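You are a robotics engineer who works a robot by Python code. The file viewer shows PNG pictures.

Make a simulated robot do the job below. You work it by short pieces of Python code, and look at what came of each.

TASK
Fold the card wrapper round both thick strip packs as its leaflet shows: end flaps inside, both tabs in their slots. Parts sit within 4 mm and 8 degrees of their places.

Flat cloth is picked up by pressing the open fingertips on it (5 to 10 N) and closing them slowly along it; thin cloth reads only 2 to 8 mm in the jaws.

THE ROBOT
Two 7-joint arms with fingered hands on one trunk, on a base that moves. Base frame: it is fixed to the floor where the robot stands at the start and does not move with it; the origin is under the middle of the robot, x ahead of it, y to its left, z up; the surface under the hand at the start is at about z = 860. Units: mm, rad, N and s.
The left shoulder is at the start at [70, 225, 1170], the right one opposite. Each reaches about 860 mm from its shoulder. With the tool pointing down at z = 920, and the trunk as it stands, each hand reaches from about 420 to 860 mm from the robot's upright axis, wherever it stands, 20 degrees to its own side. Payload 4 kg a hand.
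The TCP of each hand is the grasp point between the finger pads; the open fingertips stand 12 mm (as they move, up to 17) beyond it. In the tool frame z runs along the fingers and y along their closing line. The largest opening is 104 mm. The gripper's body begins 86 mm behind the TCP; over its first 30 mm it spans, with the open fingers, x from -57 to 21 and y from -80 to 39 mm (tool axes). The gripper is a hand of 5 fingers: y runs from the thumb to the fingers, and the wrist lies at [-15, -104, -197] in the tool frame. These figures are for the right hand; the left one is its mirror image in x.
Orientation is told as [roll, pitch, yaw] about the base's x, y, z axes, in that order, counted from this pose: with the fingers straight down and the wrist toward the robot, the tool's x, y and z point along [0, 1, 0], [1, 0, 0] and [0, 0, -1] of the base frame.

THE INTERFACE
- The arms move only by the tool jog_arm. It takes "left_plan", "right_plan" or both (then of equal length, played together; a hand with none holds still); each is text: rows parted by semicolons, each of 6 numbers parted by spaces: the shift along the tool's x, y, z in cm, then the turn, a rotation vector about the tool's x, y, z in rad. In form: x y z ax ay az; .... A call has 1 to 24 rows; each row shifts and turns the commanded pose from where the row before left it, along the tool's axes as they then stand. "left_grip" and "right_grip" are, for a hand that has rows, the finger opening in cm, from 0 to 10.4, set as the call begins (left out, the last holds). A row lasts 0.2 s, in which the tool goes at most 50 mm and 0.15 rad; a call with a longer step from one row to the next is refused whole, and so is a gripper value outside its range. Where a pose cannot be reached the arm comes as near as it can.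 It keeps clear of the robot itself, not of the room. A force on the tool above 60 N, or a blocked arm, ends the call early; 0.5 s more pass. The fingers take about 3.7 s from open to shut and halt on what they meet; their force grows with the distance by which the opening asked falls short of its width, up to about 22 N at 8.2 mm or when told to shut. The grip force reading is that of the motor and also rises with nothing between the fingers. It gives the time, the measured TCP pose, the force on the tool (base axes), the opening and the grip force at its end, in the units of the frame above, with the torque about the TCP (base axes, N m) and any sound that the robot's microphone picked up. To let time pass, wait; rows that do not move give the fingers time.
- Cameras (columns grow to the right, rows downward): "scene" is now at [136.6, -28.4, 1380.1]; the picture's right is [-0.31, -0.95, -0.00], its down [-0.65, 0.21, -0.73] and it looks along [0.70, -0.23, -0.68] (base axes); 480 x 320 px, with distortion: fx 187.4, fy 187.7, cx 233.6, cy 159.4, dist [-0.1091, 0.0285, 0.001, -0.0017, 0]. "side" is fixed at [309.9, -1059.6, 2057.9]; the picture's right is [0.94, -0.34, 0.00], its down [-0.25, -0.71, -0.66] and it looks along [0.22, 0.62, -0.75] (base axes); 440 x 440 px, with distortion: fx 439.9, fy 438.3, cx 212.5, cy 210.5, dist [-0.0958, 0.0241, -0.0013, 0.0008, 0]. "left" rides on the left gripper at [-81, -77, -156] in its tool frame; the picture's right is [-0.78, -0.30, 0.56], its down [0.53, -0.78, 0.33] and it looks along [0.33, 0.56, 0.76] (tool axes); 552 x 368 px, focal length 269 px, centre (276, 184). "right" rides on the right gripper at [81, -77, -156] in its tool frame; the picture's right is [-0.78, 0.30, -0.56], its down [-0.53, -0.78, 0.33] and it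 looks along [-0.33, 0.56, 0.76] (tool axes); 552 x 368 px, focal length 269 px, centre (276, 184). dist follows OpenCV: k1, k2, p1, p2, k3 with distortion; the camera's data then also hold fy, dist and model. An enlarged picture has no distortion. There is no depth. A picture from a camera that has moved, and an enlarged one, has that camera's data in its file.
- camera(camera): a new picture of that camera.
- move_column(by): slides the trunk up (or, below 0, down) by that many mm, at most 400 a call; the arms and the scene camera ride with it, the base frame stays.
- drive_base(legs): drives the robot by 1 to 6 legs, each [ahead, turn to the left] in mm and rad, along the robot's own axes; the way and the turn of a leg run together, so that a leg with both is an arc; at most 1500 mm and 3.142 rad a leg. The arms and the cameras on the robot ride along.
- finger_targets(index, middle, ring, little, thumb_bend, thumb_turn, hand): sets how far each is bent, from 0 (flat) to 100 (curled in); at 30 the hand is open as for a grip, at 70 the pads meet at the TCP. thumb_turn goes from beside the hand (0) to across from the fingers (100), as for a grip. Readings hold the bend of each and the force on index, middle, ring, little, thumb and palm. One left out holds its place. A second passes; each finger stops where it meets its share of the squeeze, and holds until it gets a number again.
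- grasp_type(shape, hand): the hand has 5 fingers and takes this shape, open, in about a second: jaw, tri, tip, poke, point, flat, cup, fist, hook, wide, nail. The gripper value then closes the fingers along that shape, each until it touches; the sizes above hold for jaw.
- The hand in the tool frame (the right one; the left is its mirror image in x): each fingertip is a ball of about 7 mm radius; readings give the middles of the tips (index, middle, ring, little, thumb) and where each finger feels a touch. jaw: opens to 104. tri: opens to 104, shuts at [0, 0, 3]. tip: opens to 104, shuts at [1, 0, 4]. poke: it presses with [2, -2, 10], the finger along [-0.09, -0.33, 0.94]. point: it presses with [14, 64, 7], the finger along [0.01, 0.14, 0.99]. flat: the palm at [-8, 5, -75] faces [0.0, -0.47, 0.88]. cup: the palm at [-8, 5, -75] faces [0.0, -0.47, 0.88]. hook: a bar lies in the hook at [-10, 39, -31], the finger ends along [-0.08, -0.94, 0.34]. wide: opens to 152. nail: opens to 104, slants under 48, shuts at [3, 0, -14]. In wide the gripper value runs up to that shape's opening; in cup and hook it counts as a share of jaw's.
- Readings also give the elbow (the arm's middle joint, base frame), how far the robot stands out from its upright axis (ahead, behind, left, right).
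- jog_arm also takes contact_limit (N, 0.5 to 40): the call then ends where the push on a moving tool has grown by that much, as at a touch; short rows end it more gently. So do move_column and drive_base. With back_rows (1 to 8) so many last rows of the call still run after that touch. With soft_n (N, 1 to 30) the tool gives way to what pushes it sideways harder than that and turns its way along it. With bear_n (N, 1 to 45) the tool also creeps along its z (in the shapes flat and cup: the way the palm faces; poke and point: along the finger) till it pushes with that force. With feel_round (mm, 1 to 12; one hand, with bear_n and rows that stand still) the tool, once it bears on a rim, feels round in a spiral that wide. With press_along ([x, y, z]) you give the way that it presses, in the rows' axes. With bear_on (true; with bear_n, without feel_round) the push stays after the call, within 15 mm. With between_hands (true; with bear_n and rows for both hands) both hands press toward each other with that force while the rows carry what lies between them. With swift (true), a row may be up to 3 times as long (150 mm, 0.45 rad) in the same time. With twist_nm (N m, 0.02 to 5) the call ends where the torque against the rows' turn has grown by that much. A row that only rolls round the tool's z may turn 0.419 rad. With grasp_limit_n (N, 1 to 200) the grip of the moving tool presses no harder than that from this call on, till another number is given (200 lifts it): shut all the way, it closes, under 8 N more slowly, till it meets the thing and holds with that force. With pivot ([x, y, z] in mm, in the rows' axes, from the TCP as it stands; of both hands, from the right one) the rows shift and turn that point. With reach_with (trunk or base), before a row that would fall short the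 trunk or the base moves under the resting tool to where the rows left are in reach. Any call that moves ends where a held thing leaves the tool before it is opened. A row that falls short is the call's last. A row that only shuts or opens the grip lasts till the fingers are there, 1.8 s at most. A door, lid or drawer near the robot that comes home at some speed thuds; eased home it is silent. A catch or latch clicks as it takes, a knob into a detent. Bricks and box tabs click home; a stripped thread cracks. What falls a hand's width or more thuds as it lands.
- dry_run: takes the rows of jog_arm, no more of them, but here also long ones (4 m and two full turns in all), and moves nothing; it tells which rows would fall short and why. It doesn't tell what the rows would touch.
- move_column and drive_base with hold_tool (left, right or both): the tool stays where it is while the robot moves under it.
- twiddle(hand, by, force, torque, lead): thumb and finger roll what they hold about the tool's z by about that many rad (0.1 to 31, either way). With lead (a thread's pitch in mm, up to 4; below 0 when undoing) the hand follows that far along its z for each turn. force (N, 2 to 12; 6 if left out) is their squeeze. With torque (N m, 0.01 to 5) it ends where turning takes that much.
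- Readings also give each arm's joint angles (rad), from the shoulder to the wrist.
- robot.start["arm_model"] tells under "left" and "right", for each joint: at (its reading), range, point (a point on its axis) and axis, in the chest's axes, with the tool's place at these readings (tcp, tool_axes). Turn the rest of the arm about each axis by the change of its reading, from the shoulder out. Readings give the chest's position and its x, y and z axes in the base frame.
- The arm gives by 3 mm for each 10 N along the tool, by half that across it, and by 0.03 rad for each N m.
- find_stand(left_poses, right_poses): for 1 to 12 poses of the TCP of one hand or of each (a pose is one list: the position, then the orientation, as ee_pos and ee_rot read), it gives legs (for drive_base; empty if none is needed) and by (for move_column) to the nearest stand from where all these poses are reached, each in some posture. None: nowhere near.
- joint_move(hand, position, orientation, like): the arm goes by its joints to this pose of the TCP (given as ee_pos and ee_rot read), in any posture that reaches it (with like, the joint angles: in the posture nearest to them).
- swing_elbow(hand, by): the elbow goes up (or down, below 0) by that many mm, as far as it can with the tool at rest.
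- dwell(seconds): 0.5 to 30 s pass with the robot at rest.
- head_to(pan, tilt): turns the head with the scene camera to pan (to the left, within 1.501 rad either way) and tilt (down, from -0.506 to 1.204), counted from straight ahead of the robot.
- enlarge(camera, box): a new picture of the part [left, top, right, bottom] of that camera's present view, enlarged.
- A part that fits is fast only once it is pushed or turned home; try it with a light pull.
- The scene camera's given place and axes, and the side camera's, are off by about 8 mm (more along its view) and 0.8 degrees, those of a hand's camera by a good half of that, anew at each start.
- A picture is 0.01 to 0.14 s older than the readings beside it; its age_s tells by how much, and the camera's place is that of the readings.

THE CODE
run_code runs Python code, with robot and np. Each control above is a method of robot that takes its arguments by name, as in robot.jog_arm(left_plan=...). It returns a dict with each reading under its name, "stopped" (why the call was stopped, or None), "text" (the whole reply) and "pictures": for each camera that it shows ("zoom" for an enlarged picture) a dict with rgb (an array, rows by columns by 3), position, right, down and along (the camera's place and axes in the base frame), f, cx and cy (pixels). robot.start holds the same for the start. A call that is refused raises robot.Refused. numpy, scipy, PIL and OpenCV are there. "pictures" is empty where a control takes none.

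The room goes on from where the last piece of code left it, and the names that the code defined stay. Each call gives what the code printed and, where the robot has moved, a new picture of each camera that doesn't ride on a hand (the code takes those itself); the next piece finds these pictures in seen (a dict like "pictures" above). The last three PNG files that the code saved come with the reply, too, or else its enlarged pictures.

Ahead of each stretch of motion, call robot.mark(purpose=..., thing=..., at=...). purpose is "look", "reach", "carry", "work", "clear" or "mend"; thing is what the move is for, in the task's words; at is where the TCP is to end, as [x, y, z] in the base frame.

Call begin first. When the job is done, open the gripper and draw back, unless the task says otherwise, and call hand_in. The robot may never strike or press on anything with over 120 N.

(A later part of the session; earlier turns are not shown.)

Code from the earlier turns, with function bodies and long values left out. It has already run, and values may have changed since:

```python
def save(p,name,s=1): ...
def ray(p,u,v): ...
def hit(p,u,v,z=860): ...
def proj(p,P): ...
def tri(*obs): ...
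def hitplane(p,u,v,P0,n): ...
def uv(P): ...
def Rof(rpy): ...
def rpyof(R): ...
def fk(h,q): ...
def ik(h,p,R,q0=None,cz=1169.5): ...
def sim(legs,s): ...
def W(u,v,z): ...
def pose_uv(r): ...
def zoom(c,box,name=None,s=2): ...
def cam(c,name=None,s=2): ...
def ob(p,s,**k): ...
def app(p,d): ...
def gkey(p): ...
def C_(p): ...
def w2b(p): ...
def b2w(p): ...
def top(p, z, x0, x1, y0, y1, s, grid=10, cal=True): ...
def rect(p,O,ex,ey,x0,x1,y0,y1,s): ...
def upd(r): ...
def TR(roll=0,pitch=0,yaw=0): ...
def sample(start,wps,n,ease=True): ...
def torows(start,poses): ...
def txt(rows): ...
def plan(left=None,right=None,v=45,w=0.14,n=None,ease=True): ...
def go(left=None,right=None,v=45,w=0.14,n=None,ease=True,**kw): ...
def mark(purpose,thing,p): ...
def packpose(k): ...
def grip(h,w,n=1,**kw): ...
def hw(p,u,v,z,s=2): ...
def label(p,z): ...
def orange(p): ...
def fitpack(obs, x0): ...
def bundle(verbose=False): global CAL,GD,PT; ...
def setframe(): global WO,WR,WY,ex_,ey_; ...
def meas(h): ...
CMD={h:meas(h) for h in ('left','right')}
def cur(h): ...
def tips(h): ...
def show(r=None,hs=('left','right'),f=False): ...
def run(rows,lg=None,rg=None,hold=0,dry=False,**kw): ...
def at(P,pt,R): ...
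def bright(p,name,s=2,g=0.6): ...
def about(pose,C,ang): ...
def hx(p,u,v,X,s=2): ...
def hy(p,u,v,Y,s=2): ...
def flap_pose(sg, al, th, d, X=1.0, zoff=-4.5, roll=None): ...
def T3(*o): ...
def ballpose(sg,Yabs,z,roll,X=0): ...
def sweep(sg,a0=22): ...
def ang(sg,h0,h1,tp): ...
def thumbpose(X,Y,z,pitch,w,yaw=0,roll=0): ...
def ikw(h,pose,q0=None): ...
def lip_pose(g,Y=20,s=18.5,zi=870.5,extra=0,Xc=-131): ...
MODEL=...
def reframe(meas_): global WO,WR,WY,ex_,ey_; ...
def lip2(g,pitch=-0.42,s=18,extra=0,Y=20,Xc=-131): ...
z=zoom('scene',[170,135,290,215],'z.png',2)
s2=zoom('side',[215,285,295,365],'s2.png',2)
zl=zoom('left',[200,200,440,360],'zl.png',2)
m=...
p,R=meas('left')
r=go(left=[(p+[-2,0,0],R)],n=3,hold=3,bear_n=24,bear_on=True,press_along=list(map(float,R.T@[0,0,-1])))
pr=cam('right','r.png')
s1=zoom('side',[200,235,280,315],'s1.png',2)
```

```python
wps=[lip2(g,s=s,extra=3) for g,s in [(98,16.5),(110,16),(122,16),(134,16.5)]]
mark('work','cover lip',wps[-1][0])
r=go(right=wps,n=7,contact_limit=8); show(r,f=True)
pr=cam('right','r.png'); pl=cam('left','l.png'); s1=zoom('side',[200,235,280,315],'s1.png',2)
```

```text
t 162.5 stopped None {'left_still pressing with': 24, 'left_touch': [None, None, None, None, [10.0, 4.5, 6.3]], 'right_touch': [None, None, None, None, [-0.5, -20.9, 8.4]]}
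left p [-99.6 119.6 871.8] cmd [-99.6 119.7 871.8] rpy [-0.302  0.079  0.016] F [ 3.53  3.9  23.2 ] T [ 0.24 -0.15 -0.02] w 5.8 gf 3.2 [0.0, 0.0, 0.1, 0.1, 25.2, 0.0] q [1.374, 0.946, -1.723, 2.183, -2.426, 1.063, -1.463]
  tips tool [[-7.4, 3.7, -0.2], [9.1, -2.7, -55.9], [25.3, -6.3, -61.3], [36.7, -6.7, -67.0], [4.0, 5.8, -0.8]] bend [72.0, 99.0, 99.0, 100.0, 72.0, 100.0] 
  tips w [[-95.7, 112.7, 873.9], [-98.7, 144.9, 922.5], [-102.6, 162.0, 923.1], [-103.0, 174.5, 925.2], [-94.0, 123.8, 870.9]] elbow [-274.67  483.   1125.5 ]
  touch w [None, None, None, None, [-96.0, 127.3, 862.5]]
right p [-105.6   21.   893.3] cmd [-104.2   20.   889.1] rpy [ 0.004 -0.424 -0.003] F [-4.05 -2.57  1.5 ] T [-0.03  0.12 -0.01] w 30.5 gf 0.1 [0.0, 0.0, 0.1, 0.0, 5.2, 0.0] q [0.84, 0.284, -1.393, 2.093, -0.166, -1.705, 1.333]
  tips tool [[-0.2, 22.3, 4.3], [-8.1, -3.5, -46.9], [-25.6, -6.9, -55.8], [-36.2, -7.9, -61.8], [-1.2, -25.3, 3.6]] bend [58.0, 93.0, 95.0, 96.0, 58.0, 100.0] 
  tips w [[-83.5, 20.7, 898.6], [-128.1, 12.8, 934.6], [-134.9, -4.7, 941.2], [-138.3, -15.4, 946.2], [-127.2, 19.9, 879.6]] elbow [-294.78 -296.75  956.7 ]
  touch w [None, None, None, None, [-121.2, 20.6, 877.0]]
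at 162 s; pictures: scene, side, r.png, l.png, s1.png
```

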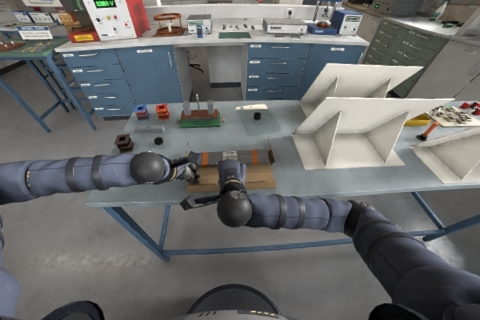

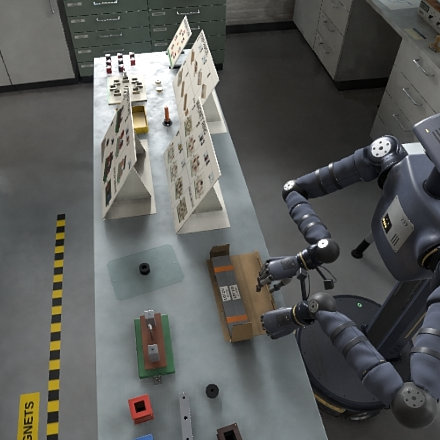

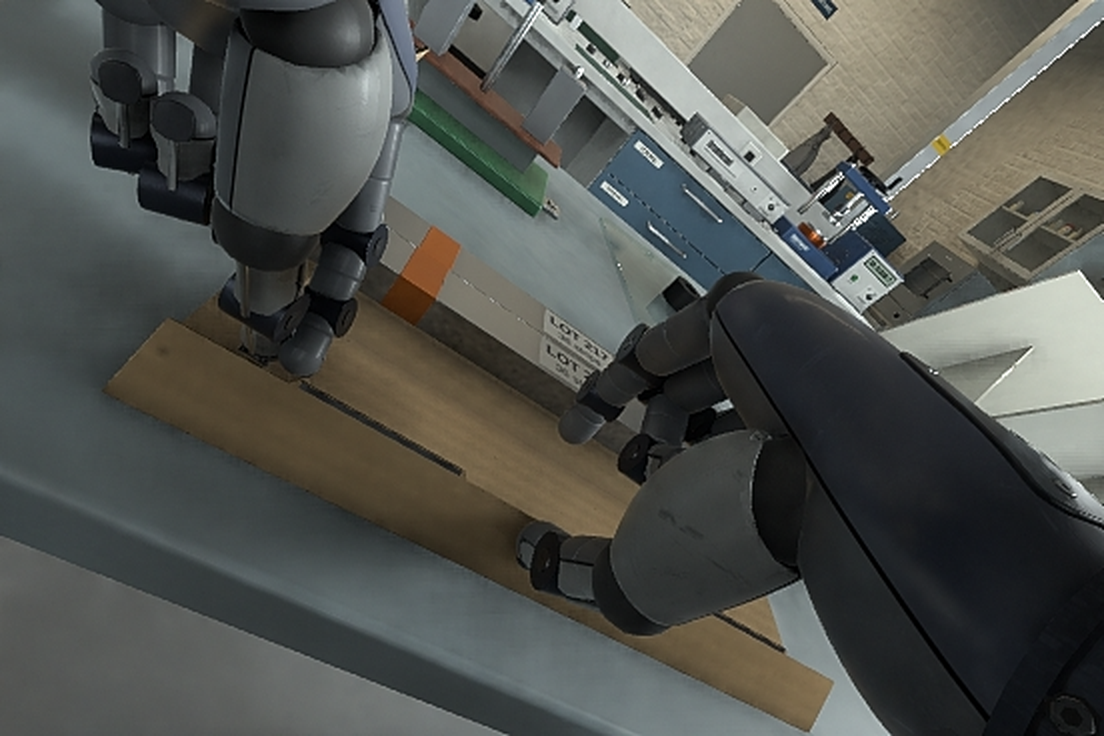

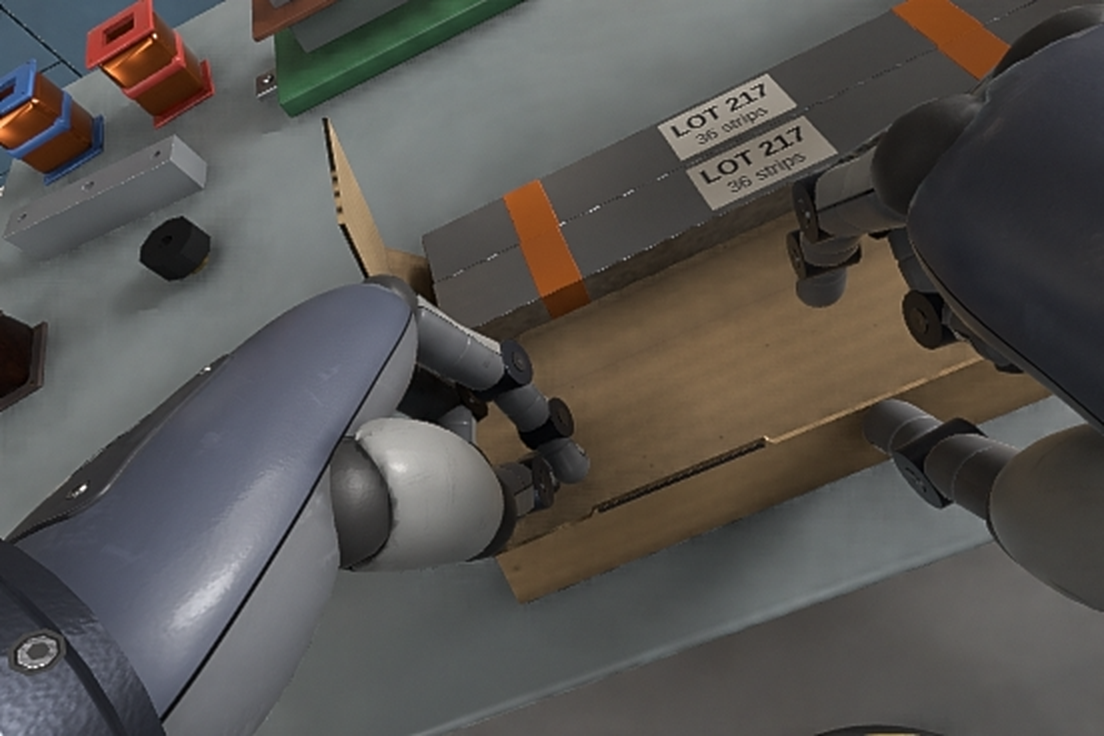

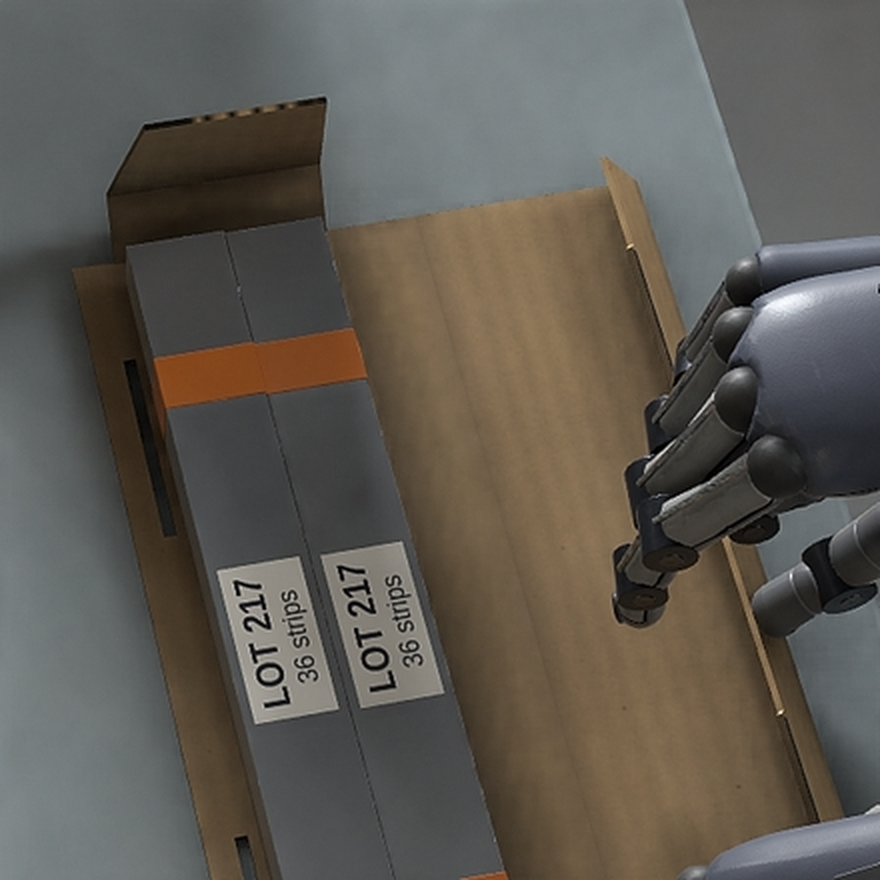

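```python
print('lip R end',hy(s1,603,158,-146).round(1), hy(s1,637,183,-146).round(1))
p,R=cur('right')
r=go(right=[(p+[3.5,0,-1.5],R),(p+[6.5,0,-3.5],R)],n=4,contact_limit=7); show(r,f=True)
pr=cam('right','r.png'); s1=zoom('side',[200,235,280,315],'s1.png',2)
```

```text
lip R end [-118.5 -146.   875.5] [-130.6 -146.   859.2]
t 163.8 stopped None {'left_still pressing with': 24, 'left_touch': [None, None, None, None, [10.3, 6.0, 5.8]], 'right_touch': [None, None, None, None, [6.6, -23.6, 11.3]]}
left p [-101.3  121.   871.5] cmd [-99.6 119.7 871.8] rpy [-0.302  0.078  0.016] F [ 1.4   2.65 24.3 ] T [ 0.23 -0.14 -0.03] w 6.5 gf 3.0 [0.0, 0.1, 0.0, 0.0, 26.9, 0.0] q [1.37, 0.946, -1.723, 2.183, -2.431, 1.063, -1.461]
  tips tool [[-8.3, 2.6, -0.3], [9.6, -3.1, -55.0], [25.3, -6.3, -61.3], [36.7, -6.7, -67.0], [3.8, 6.2, -2.3]] bend [72.0, 98.0, 99.0, 100.0, 72.0, 100.0] 
  tips w [[-98.3, 113.2, 874.0], [-100.9, 146.5, 921.2], [-104.2, 163.3, 922.8], [-104.7, 175.9, 924.9], [-95.1, 125.4, 872.1]] elbow [-274.5   483.84 1125.8 ]
  touch w [None, None, None, None, [-96.1, 129.2, 862.5]]
right p [-100.1   20.6  891.3] cmd [-97.7  20.  885.6] rpy [ 0.007 -0.426 -0.002] F [-4.77 -0.55  3.9 ] T [-0.02  0.18  0.04] w 31.1 gf 0.1 [0.0, 0.0, 0.0, 0.0, 5.6, 0.1] q [0.84, 0.286, -1.388, 2.073, -0.161, -1.682, 1.332]
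  tips tool [[-0.2, 22.3, 4.3], [-8.1, -3.5, -46.9], [-25.6, -6.9, -55.8], [-36.2, -7.9, -61.8], [2.1, -20.5, 1.0]] bend [58.0, 93.0, 95.0, 96.0, 58.0, 100.0] 
  tips w [[-78.0, 20.4, 896.6], [-122.6, 12.3, 932.5], [-129.4, -5.3, 939.1], [-132.8, -15.9, 944.1], [-118.3, 22.8, 881.9]] elbow [-297.55 -295.88  956.8 ]
  touch w [None, None, None, None, [-116.9, 27.4, 871.3]]
at 166 s; pictures: scene, side, r.png, s1.png
```

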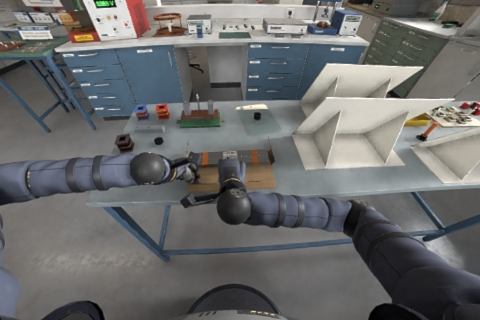

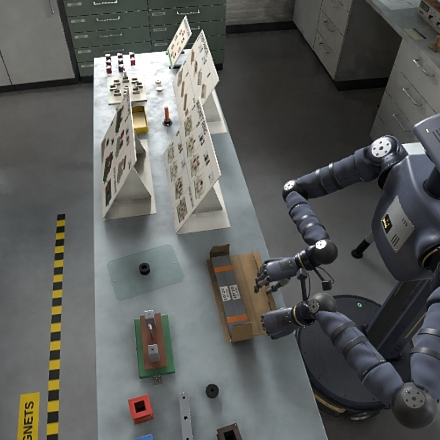

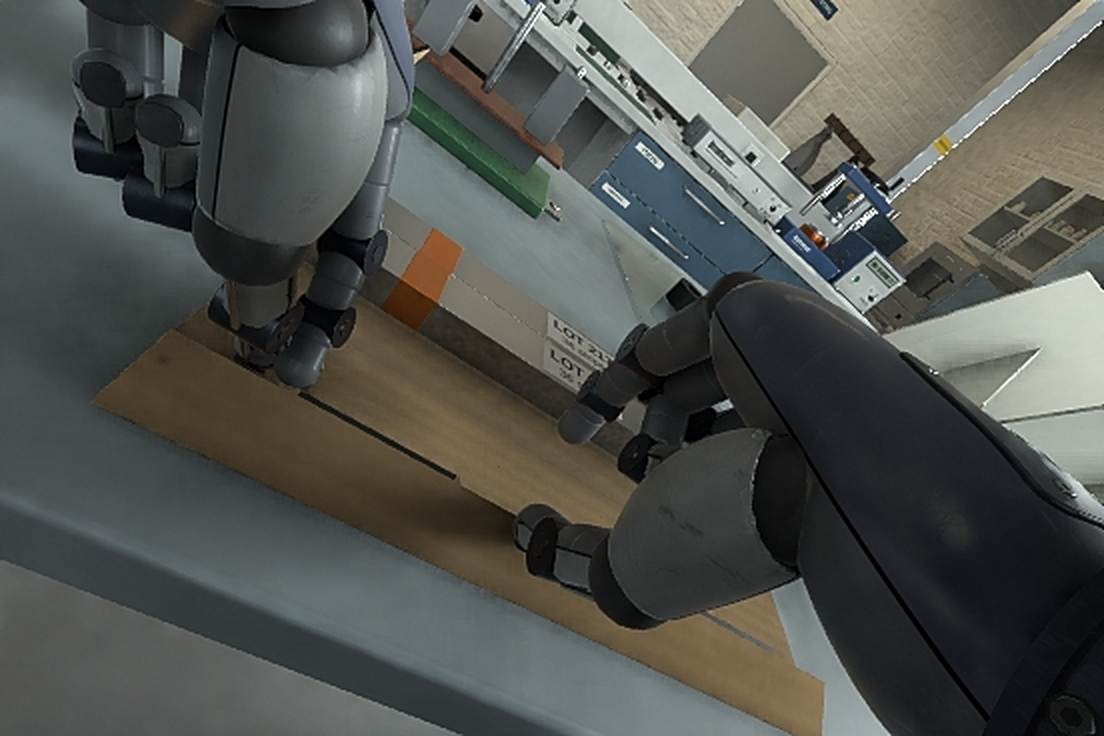

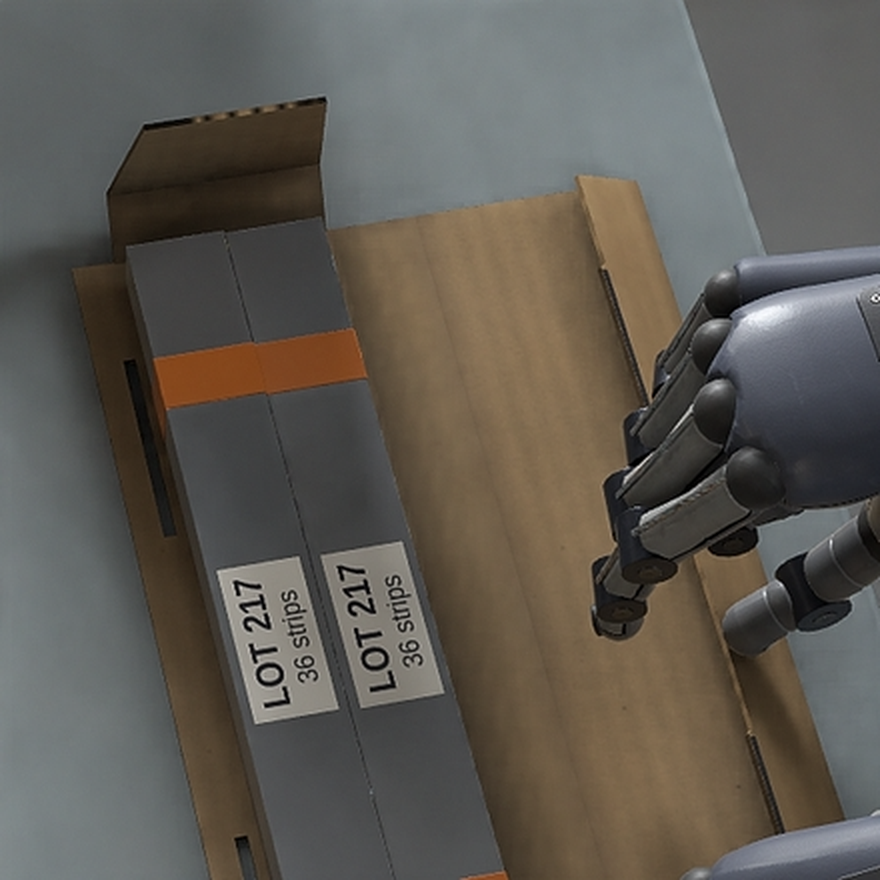

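```python
def lippinch(a,lip=90,Y=-70,roll=0.2,lag=0,s=15):
    # cover straight at angle a (deg) about the back hinge
    a_=np.radians(a);g=np.radians(a+lip)
    C=np.array([-35-95.5*np.cos(a_),860.8+95.5*np.sin(a_)])
    P=C+s*np.array([-np.cos(g),np.sin(g)])
    return at([P[0],Y,P[1]],[0,0,3.3],TR(roll,g-np.pi/2-np.radians(lag),0))
for roll in (0.1,0.3):
  for a in (0,20,35,45):
    P=lippinch(a,roll=roll);print(roll,a,P[0].round(1),ikw('right',P))
def jp(sg,Xf,Yabs,zf,pitch,w,roll=0.2,yaw=0):
    # index ball centre at (Xf, sg*Yabs, zf); sg=+1 left
    return at([Xf,sg*Yabs,zf],[-sg*6,w/2+7,3.5],TR(-sg*roll,pitch,sg*yaw))
for sg,h in ((1,'left'),(-1,'right')):
  for roll in (0.2,0.35):
    for a in [(-8,165,935,0,104),(-8,100,897,0,104),(20,100,897,0.3,90),(20,100,897,0.5,32),(51,100,905,0.5,32),(43,100,873,0.5,32)]:
        P=jp(sg,*a,roll=roll);print(h,roll,a,P[0].round(0),ikw(h,P))
```

```text
0.1 0 [-130.5  -70.3  879.1] (array([ 0.81,  0.57, -1.1 ,  2.19,  0.46, -1.61,  1.21]), np.float64(0.0), array([ 285., -388., -191.]), array([ 361., -102.,  -96.]))
0.1 20 [-118.5  -70.3  910.6] (array([ 0.87,  0.39, -0.85,  1.92,  0.8 , -1.88,  1.02]), np.float64(0.0), array([ 317., -336., -189.]), array([445., -96., -40.]))
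0.1 35 [-102.7  -70.3  930.6] (array([ 1.02,  0.31, -0.84,  1.63,  1.02, -1.98,  0.97]), np.float64(0.0), array([ 348., -311., -157.]), array([519., -90., -20.]))
0.1 45 [-89.6 -70.3 941.3] (array([ 1.15,  0.28, -0.94,  1.38,  1.21, -1.98,  0.93]), np.float64(0.0), array([ 368., -300., -120.]), array([569., -87., -17.]))
0.3 0 [-130.5  -71.   879. ] (array([ 0.76,  0.7 , -1.06,  2.21,  0.54, -1.36,  1.28]), np.float64(0.0), array([ 260., -423., -184.]), array([ 363., -141., -107.]))
0.3 20 [-118.5  -71.   910.5] (array([ 0.8 ,  0.47, -0.77,  1.97,  0.88, -1.73,  1.08]), np.float64(0.0), array([ 295., -362., -199.]), array([ 445., -135.,  -50.]))
0.3 35 [-102.8  -71.   930.4] (array([ 0.87,  0.3 , -0.64,  1.68,  0.98, -1.97,  0.99]), np.float64(0.0), array([ 324., -311., -193.]), array([ 515., -129.,  -29.]))
0.3 45 [-89.7 -71.  941.2] (array([ 1.01,  0.29, -0.74,  1.45,  1.16, -1.98,  1.  ]), np.float64(0.0), array([ 349., -306., -157.]), array([ 565., -126.,  -25.]))
left 0.2 (-8, 165, 935, 0, 104) [-67. 172. 937.] (array([ 1.53,  1.05, -1.67,  2.18, -2.26,  1.11, -1.7 ]), np.float64(0.0), array([250., 502.,  -9.]), array([400., 232., -42.]))
left 0.2 (-8, 100, 897, 0, 104) [-67. 107. 899.] (array([ 1.46,  0.84, -1.71,  2.12, -2.41,  1.17, -1.52]), np.float64(0.0), array([304., 457., -30.]), array([404., 167., -80.]))
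left 0.2 (20, 100, 897, 0.3, 90) [-29. 107. 915.] (array([ 1.49,  0.73, -1.59,  1.76, -1.9 ,  1.21, -1.88]), np.float64(0.0), array([328., 430., -21.]), array([503., 175., -43.]))
left 0.2 (20, 100, 897, 0.5, 32) [  1. 107. 910.] (array([ 1.43,  0.6 , -1.48,  1.43, -1.71,  1.34, -2.13]), np.float64(0.0), array([351., 395., -38.]), array([576., 180., -43.]))
left 0.2 (51, 100, 905, 0.5, 32) [ 32. 107. 918.] (array([ 1.43,  0.53, -1.44,  1.27, -1.7 ,  1.37, -2.23]), np.float64(0.0), array([362., 374., -39.]), array([607., 182., -35.]))
left 0.2 (43, 100, 873, 0.5, 32) [ 24. 107. 886.] (array([ 1.39,  0.54, -1.47,  1.29, -1.73,  1.31, -2.21]), np.float64(0.0), array([358., 378., -52.]), array([599., 182., -67.]))
left 0.35 (-8, 165, 935, 0, 104) [-67. 172. 936.] (array([ 1.49,  1.14, -1.66,  2.17, -2.25,  0.94, -1.69]), np.float64(0.0), array([226., 516., -15.]), array([398., 260., -53.]))
left 0.35 (-8, 100, 897, 0, 104) [-67. 107. 898.] (array([ 1.4 ,  0.92, -1.69,  2.13, -2.44,  1.01, -1.48]), np.float64(0.0), array([281., 477., -39.]), array([402., 195., -91.]))
left 0.35 (20, 100, 897, 0.3, 90) [-29. 107. 914.] (array([ 1.45,  0.81, -1.57,  1.79, -1.87,  1.08, -1.86]), np.float64(0.0), array([311., 450., -30.]), array([498., 202., -53.]))
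left 0.35 (20, 100, 897, 0.5, 32) [  0. 107. 909.] (array([ 1.38,  0.67, -1.44,  1.47, -1.67,  1.24, -2.09]), np.float64(0.0), array([337., 414., -48.]), array([568., 208., -53.]))
left 0.35 (51, 100, 905, 0.5, 32) [ 31. 107. 917.] (array([ 1.38,  0.6 , -1.4 ,  1.31, -1.65,  1.28, -2.19]), np.float64(0.0), array([350., 394., -49.]), array([599., 210., -45.]))
left 0.35 (43, 100, 873, 0.5, 32) [ 23. 107. 885.] (array([ 1.34,  0.61, -1.43,  1.34, -1.68,  1.22, -2.18]), np.float64(0.0), array([345., 398., -62.]), array([591., 209., -77.]))
right 0.2 (-8, 165, 935, 0, 104) [ -67. -172.  937.] (array([ 0.88,  0.82, -0.86,  2.05,  0.82, -1.38,  0.97]), np.float64(0.0), array([ 260., -456., -140.]), array([ 433., -218.,  -42.]))
right 0.2 (-8, 100, 897, 0, 104) [ -67. -107.  899.] (array([ 0.86,  0.65, -0.97,  2.02,  0.64, -1.4 ,  1.08]), np.float64(0.0), array([ 283., -413., -169.]), array([ 428., -153.,  -80.]))
right 0.2 (20, 100, 897, 0.3, 90) [ -29. -107.  915.] (array([ 0.93,  0.41, -0.77,  1.64,  0.83, -1.67,  0.82]), np.float64(0.0), array([ 326., -344., -171.]), array([ 527., -145.,  -42.]))
right 0.2 (20, 100, 897, 0.5, 32) [   1. -107.  910.] (array([ 1.03,  0.25, -0.7 ,  1.28,  0.85, -1.77,  0.66]), np.float64(0.0), array([ 354., -295., -153.]), array([ 600., -140.,  -43.]))
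right 0.2 (51, 100, 905, 0.5, 32) [  32. -107.  918.] (array([ 1.11,  0.19, -0.69,  1.09,  0.82, -1.73,  0.58]), np.float64(0.0), array([ 369., -274., -132.]), array([ 631., -138.,  -35.]))
right 0.2 (43, 100, 873, 0.5, 32) [  24. -107.  886.] (array([ 1.05,  0.21, -0.71,  1.12,  0.82, -1.68,  0.59]), np.float64(0.0), array([ 359., -280., -150.]), array([ 623., -138.,  -67.]))
right 0.35 (-8, 165, 935, 0, 104) [ -67. -172.  936.] (array([ 0.81,  0.88, -0.8 ,  2.04,  0.92, -1.22,  0.97]), np.float64(0.0), array([ 240., -471., -141.]), array([ 435., -246.,  -53.]))
right 0.35 (-8, 100, 897, 0, 104) [ -67. -107.  898.] (array([ 0.81,  0.73, -0.94,  2.02,  0.72, -1.23,  1.1 ]), np.float64(0.0), array([ 265., -432., -169.]), array([ 430., -181.,  -91.]))
right 0.35 (20, 100, 897, 0.3, 90) [ -29. -107.  914.] (array([ 0.87,  0.45, -0.7 ,  1.66,  0.9 , -1.58,  0.85]), np.float64(0.0), array([ 311., -357., -183.]), array([ 526., -174.,  -53.]))
right 0.35 (20, 100, 897, 0.5, 32) [   0. -107.  909.] (array([ 0.97,  0.29, -0.63,  1.31,  0.91, -1.71,  0.71]), np.float64(0.0), array([ 343., -307., -167.]), array([ 596., -168.,  -52.]))
right 0.35 (51, 100, 905, 0.5, 32) [  31. -107.  917.] (array([ 1.05,  0.22, -0.62,  1.13,  0.89, -1.68,  0.63]), np.float64(0.0), array([ 360., -287., -146.]), array([ 627., -166.,  -44.]))
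right 0.35 (43, 100, 873, 0.5, 32) [  23. -107.  885.] (array([ 0.99,  0.24, -0.64,  1.16,  0.88, -1.63,  0.63]), np.float64(0.0), array([ 349., -293., -163.]), array([ 619., -167.,  -76.]))
at 166 s; pictures: none, as the robot has not moved
```

```python
CMD['left']=meas('left')
pl0,Rl0=cur('left')
PL=jp(1,-8,168,935,0,104,roll=0.2)
PR=lippinch(0,roll=0.15,lag=6,s=18)
mark('reach','cover lip',PR[0])
a=lip2(112,s=18,extra=0); b=lip2(85,pitch=-0.36,s=19,extra=-2,Y=10)
rowsR=np.r_[torows(cur('right'),sample(cur('right'),[a,b],3,ease=False)),torows(b,sample(b,[PR],5))]
rowsL=np.r_[np.zeros((1,6)),torows(cur('left'),sample(cur('left'),[(pl0+[5,6,26],Rl0),PL],7))]
run({'left':rowsL,'right':rowsR},dry=True)
r=run({'left':rowsL,'right':rowsR}); show(r,f=True)
pr=cam('right','r.png'); s1=zoom('side',[200,235,280,315],'s1.png',2); s2=zoom('side',[215,285,295,365],'s2.png',2)
```

```text
every row is in reach
left fingertips at the last pose, as now bent (base frame): [[646.0, -611.0, 923.0], [647.0, -640.0, 975.0], [647.0, -657.0, 977.0], [646.0, -670.0, 981.0], [642.0, -623.0, 923.0]]
right fingertips at the last pose, as now bent (base frame): [[726.0, -386.0, 881.0], [759.0, -375.0, 927.0], [766.0, -358.0, 933.0], [769.0, -347.0, 937.0], [771.0, -392.0, 877.0]]
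t 169.5 stopped None {}
left p [-68.  174.9 924.4] cmd [-68.  174.9 924.4] rpy [-0.199  0.029 -0.005] F [-0.53 -0.49 -0.4 ] T [0.01 0.01 0.01] w 0.0 gf 3.1 [0.0, 0.0, 0.0, 0.0, 0.0, 0.0] q [1.517, 1.058, -1.681, 2.173, -2.251, 1.103, -1.71]
  tips tool [[-5.3, 0.0, 2.3], [8.7, -1.8, -52.5], [25.2, -6.7, -60.9], [35.7, -6.9, -66.9], [6.1, 3.6, -0.1]] bend [72.0, 96.0, 99.0, 100.0, 70.0, 100.0] 
  tips w [[-68.1, 169.2, 923.2], [-68.2, 193.8, 974.2], [-72.9, 211.6, 979.3], [-72.9, 223.1, 983.1], [-64.4, 180.8, 923.2]] elbow [-296.9   507.02 1156.2 ]
right p [-130.1  -70.9  882.8] cmd [-130.6  -70.6  882.3] rpy [ 0.151 -0.106  0.001] F [ 0.24  1.05 -0.1 ] T [-0.01 -0.02 -0.01] w 30.9 gf 0.0 [0.0, 0.0, 0.0, 0.0, 0.0, 0.0] q [0.778, 0.63, -1.122, 2.262, 0.344, -1.525, 1.269]
  tips tool [[-0.2, 22.3, 4.3], [-8.1, -3.5, -46.9], [-25.6, -6.9, -55.8], [-36.2, -7.9, -61.8], [-0.3, -23.0, 3.2]] bend [58.0, 93.0, 95.0, 96.0, 58.0, 100.0] 
  tips w [[-107.5, -70.4, 880.9], [-138.3, -86.0, 927.3], [-142.4, -104.6, 933.1], [-143.8, -116.0, 937.3], [-152.6, -70.7, 877.2]] elbow [-346.07 -401.17  976.7 ]
at 170 s; pictures: scene, side, r.png, s1.png, s2.png
```

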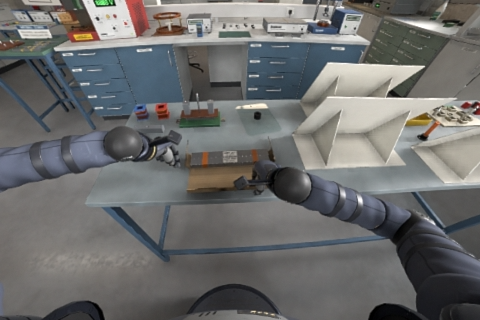

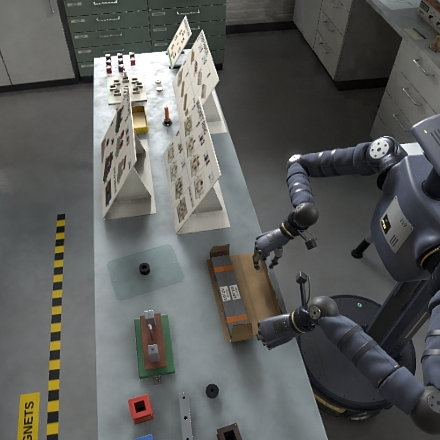

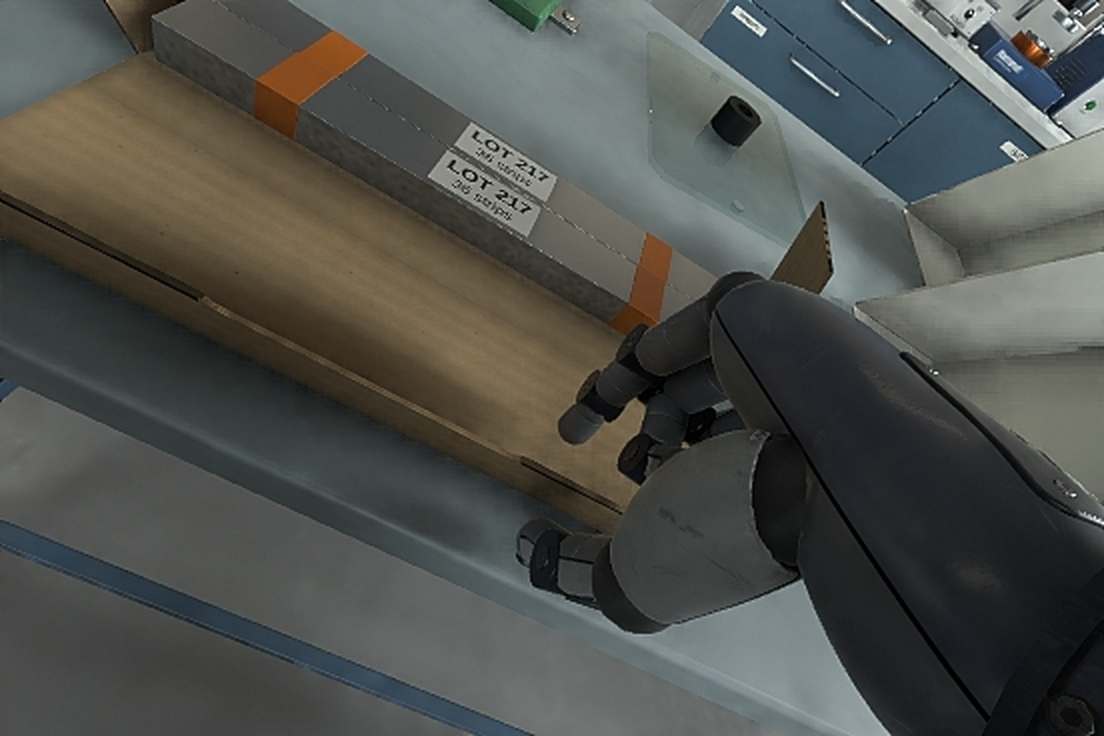

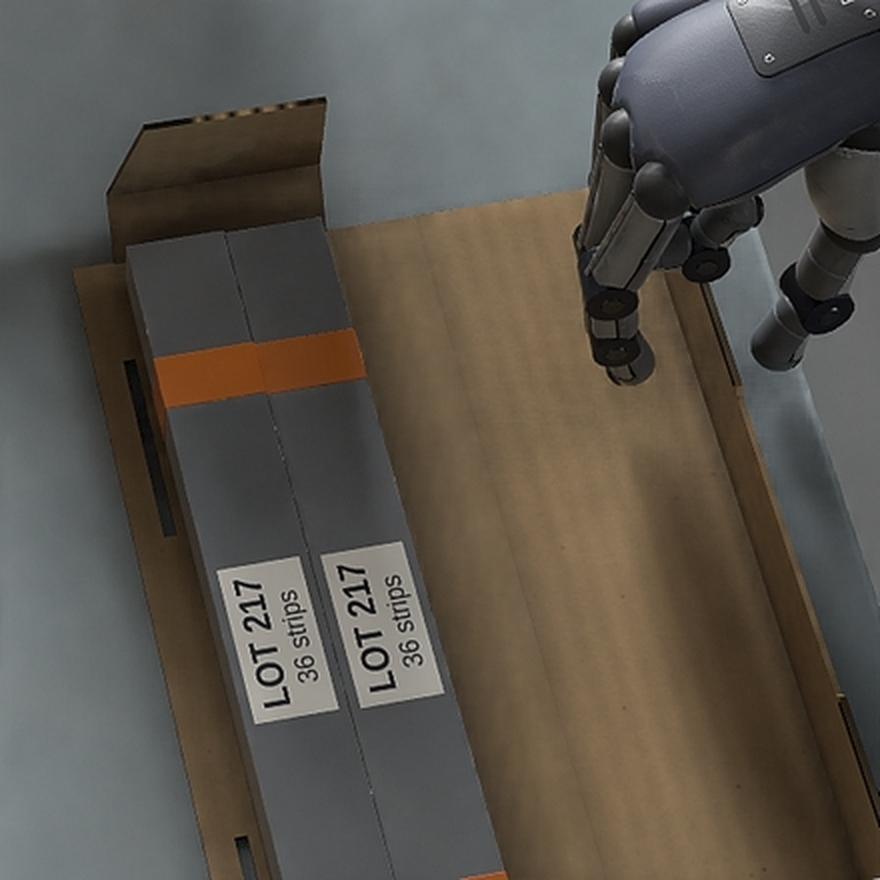

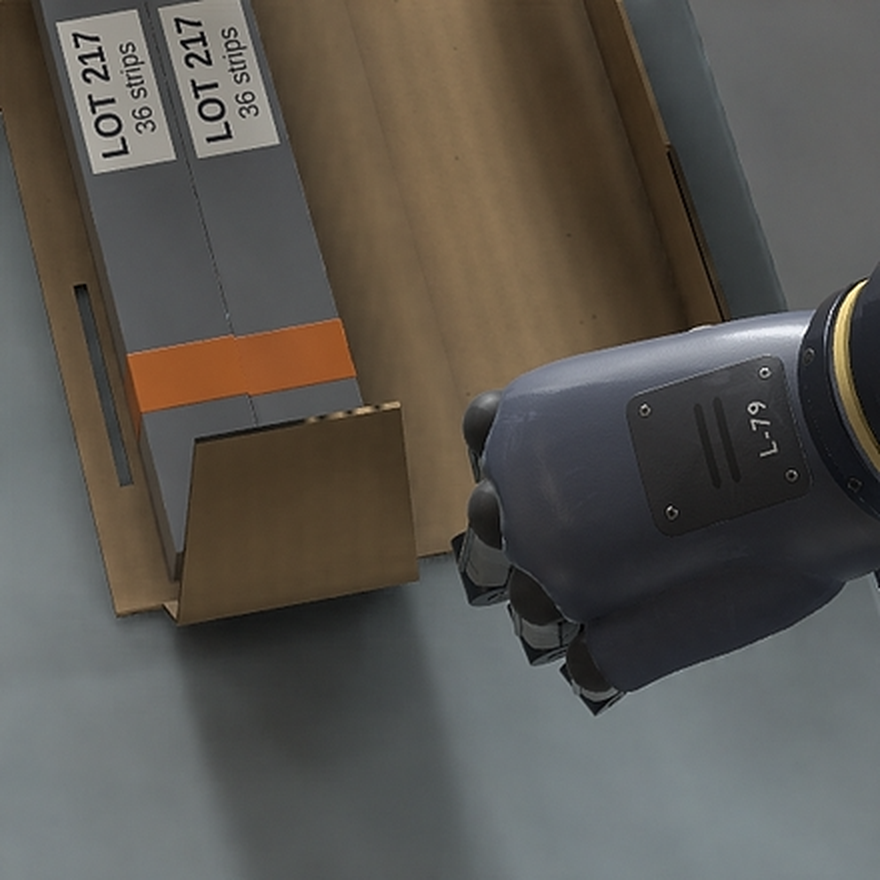

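```python
print(T3((pr,2,521,457),(s1,2,738,388)), T3((pr,2,204,297),(s1,2,840,695)))
print(hy(pr,521,457,-50).round(1),hy(pr,204,297,50).round(1))
z=zoom('scene',[170,135,290,215],'z.png',2); pl=cam('left','l.png')
```

```text
(array([-133. ,  -51.5,  887. ]), [0.4, 0.4]) (array([-133.3,   51.9,  887.5]), [0.2, 0.2])
[-136.6  -50.   893.5] [-136.4   50.   892.5]
at 170 s; pictures: z.png, l.png
```

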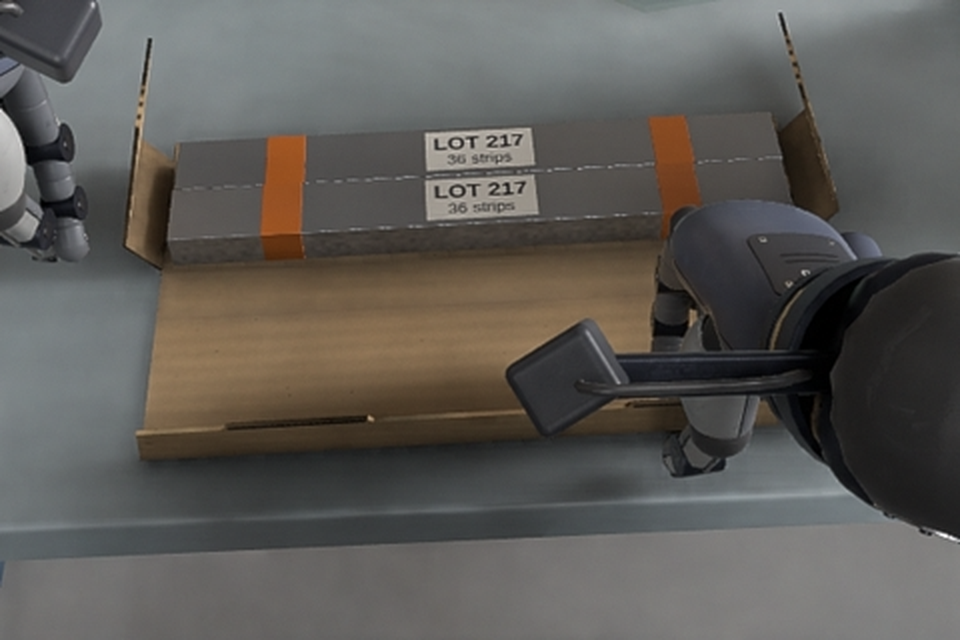

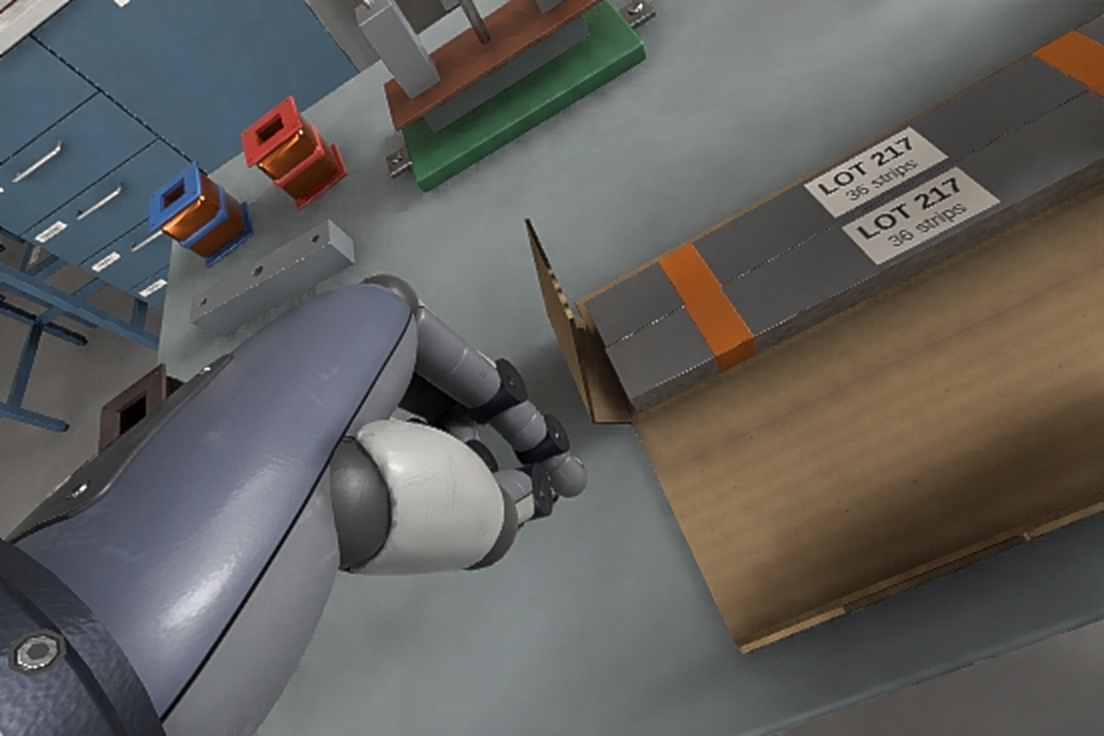

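```python
mark('reach','left end flap',PL[0])
r=upd(robot.grasp_type(shape='jaw',hand='left')); show(r,['left'],f=True)
PR=lippinch(0,lip=85,roll=0.15,s=15)
mark('reach','cover lip',PR[0])
r=go(left=[PL],right=[PR],n=3,hold=3,rg=0,grasp_limit_n=12); show(r,f=True)
pr=cam('right','r.png'); pl=cam('left','l.png'); z=zoom('scene',[140,125,290,225],'z.png',2)
```

```text
t 170.4 stopped None {}
left p [-68.  174.8 924.2] cmd [-68.  174.9 924.4] rpy [-0.199  0.029 -0.005] F [ 0.73  0.52 -0.6 ] T [ 0.01  0.01 -0.01] w 95.9 gf 0.0 [0.1, 0.1, 0.0, 0.0, 0.0, 0.1] q [1.515, 1.058, -1.681, 2.173, -2.251, 1.101, -1.71]
  tips tool [[-8.4, 53.1, 4.5], [10.9, 53.7, 3.6], [28.5, 50.4, 2.2], [43.4, 44.9, -14.0], [1.6, -57.1, 2.4]] bend [33.0, 34.0, 36.0, 44.0, 31.0, 100.0] 
  tips w [[-15.0, 165.3, 919.9], [-14.4, 184.4, 917.0], [-17.7, 202.0, 915.0], [-22.7, 219.8, 928.0], [-125.1, 176.2, 923.2]] elbow [-296.9   507.02 1156.2 ]
t 173.3 stopped None {'left_mean force': [-0.03, -0.19, -0.05], 'right_mean force': [0.74, -0.15, 0.4], 'right_touch': [[1.8, 1.0, 3.6], None, None, None, [-0.4, -0.4, 2.7]]}
left p [-66.9 174.1 936.6] cmd [-67.  174.4 937. ] rpy [-0.205 -0.003  0.004] F [-0.31  0.05 -0.1 ] T [-0.    0.01 -0.02] w 95.6 gf 0.0 [0.0, 0.0, 0.1, 0.1, 0.1, 0.0] q [1.527, 1.065, -1.665, 2.194, -2.267, 1.121, -1.691]
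  tips tool [[-5.6, 58.7, 2.5], [10.6, 58.8, 4.0], [26.8, 59.6, 0.3], [42.5, 57.5, -19.3], [-0.7, -59.8, 0.5]] bend [31.0, 30.0, 30.0, 31.0, 35.0, 97.0] 
  tips w [[-8.1, 168.3, 935.5], [-8.1, 183.9, 930.7], [-7.3, 200.5, 931.0], [-9.6, 219.9, 947.0], [-126.7, 173.1, 936.1]] elbow [-301.36  507.02 1157.6 ]
right p [-131.8  -69.2  880.1] cmd [-132.   -70.1  879.3] rpy [ 0.151 -0.09  -0.   ] F [-1.41 -0.02  0.3 ] T [-0.02  0.01  0.  ] w 0.0 gf 11.9 [10.1, 0.0, 0.1, 0.1, 12.0, 0.0] q [0.777, 0.628, -1.119, 2.258, 0.36, -1.531, 1.269]
  tips tool [[2.5, 5.8, 3.9], [-7.8, -3.2, -54.9], [-25.1, -6.6, -63.0], [-36.3, -7.0, -68.5], [0.2, -5.8, 3.3]] bend [70.0, 98.0, 100.0, 100.0, 70.0, 100.0] 
  tips w [[-125.7, -66.2, 877.2], [-139.7, -85.2, 932.7], [-143.6, -103.5, 937.8], [-144.4, -115.4, 941.5], [-137.3, -68.5, 876.4]] elbow [-346.01 -397.11  975.8 ]
  touch w [[-130.5, -66.9, 876.9], None, None, None, [-131.9, -69.2, 877.3]]
at 176 s; pictures: scene, side, r.png, l.png, z.png
```

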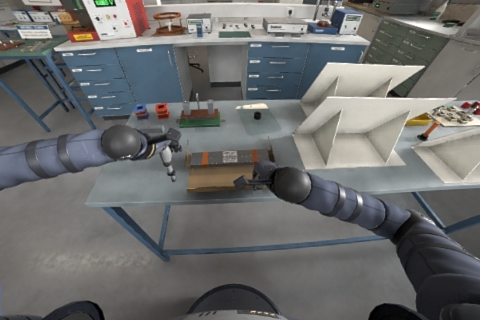

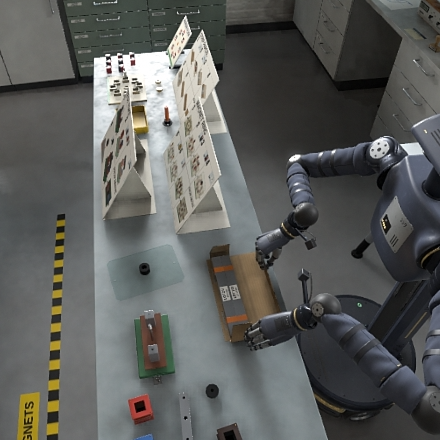

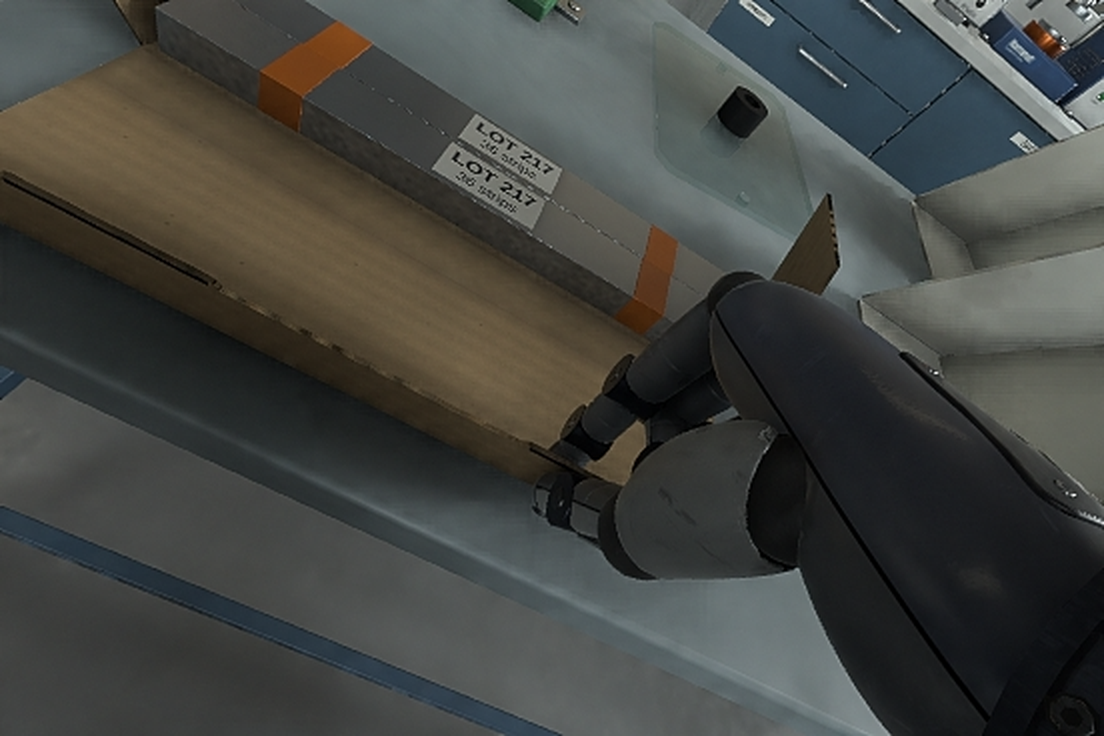

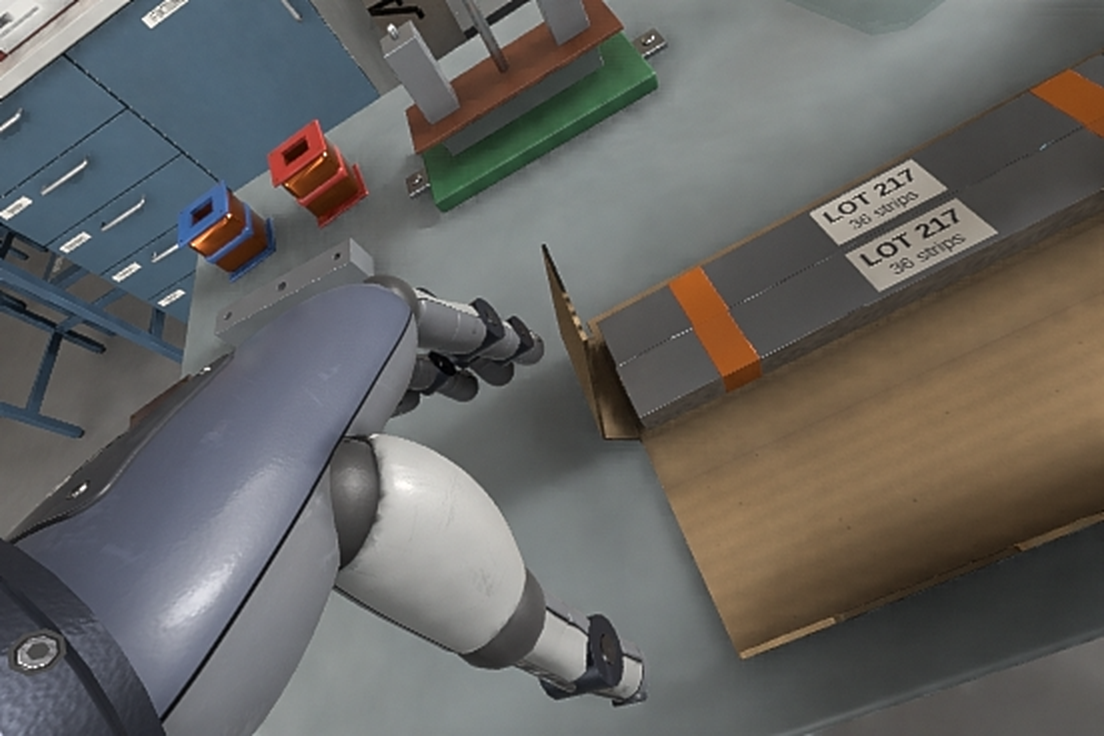

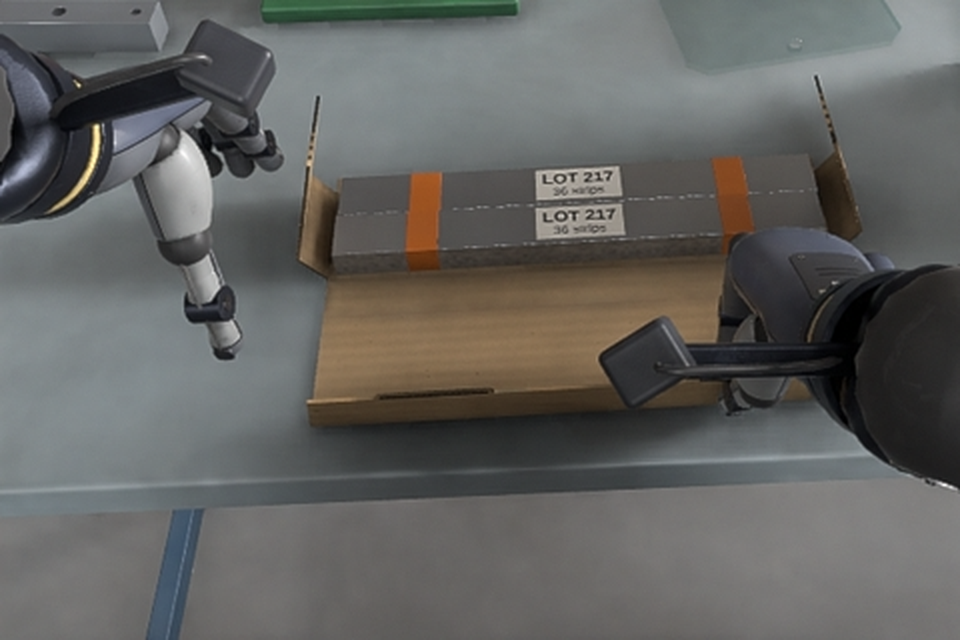

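```python
p,R=meas('left')
for nm,a,b in [('thumb IP disc',(603,650),(226,302)),('thumb MCP',(500,618),(186,243)),('thumb CMC',(330,497),(153,150)),('idx PIP disc',(487,322),(252,125)),('idx DIP disc',(521,337),(270,142)),('idx tip',(527,347),(270,158)),('thumb tip',(618,672),(226,342))]:
    X,e=T3((pl,2,*a),(z,2,*b));print(nm,X,e,'tool',(R.T@(X-p)).round(1))
```

```text
thumb IP disc [-123.5  167.7  957.7] [0.8, 0.8] tool [-10.4 -56.6 -19.6]
thumb MCP [-114.2  178.6  989. ] [0.4, 0.4] tool [ -6.1 -47.2 -52.4]
thumb CMC [ -93.6  186.3 1028.2] [1.7, 1.7] tool [ -6.6 -26.4 -92.3]
idx PIP disc [ -8.  171.6 958.2] [0.9, 0.9] tool [ -7.   58.9 -20.4]
idx DIP disc [-21.7 160.9 958.2] [1.2, 1.2] tool [-17.5  45.2 -18.3]
idx tip [ -7.1 167.3 932.5] [0.4, 0.4] tool [-6.  59.7  5.6]
thumb tip [-127.   173.3  932.1] [0.7, 0.7] tool [  0.3 -60.2   4.4]
at 176 s; pictures: none, as the robot has not moved
```

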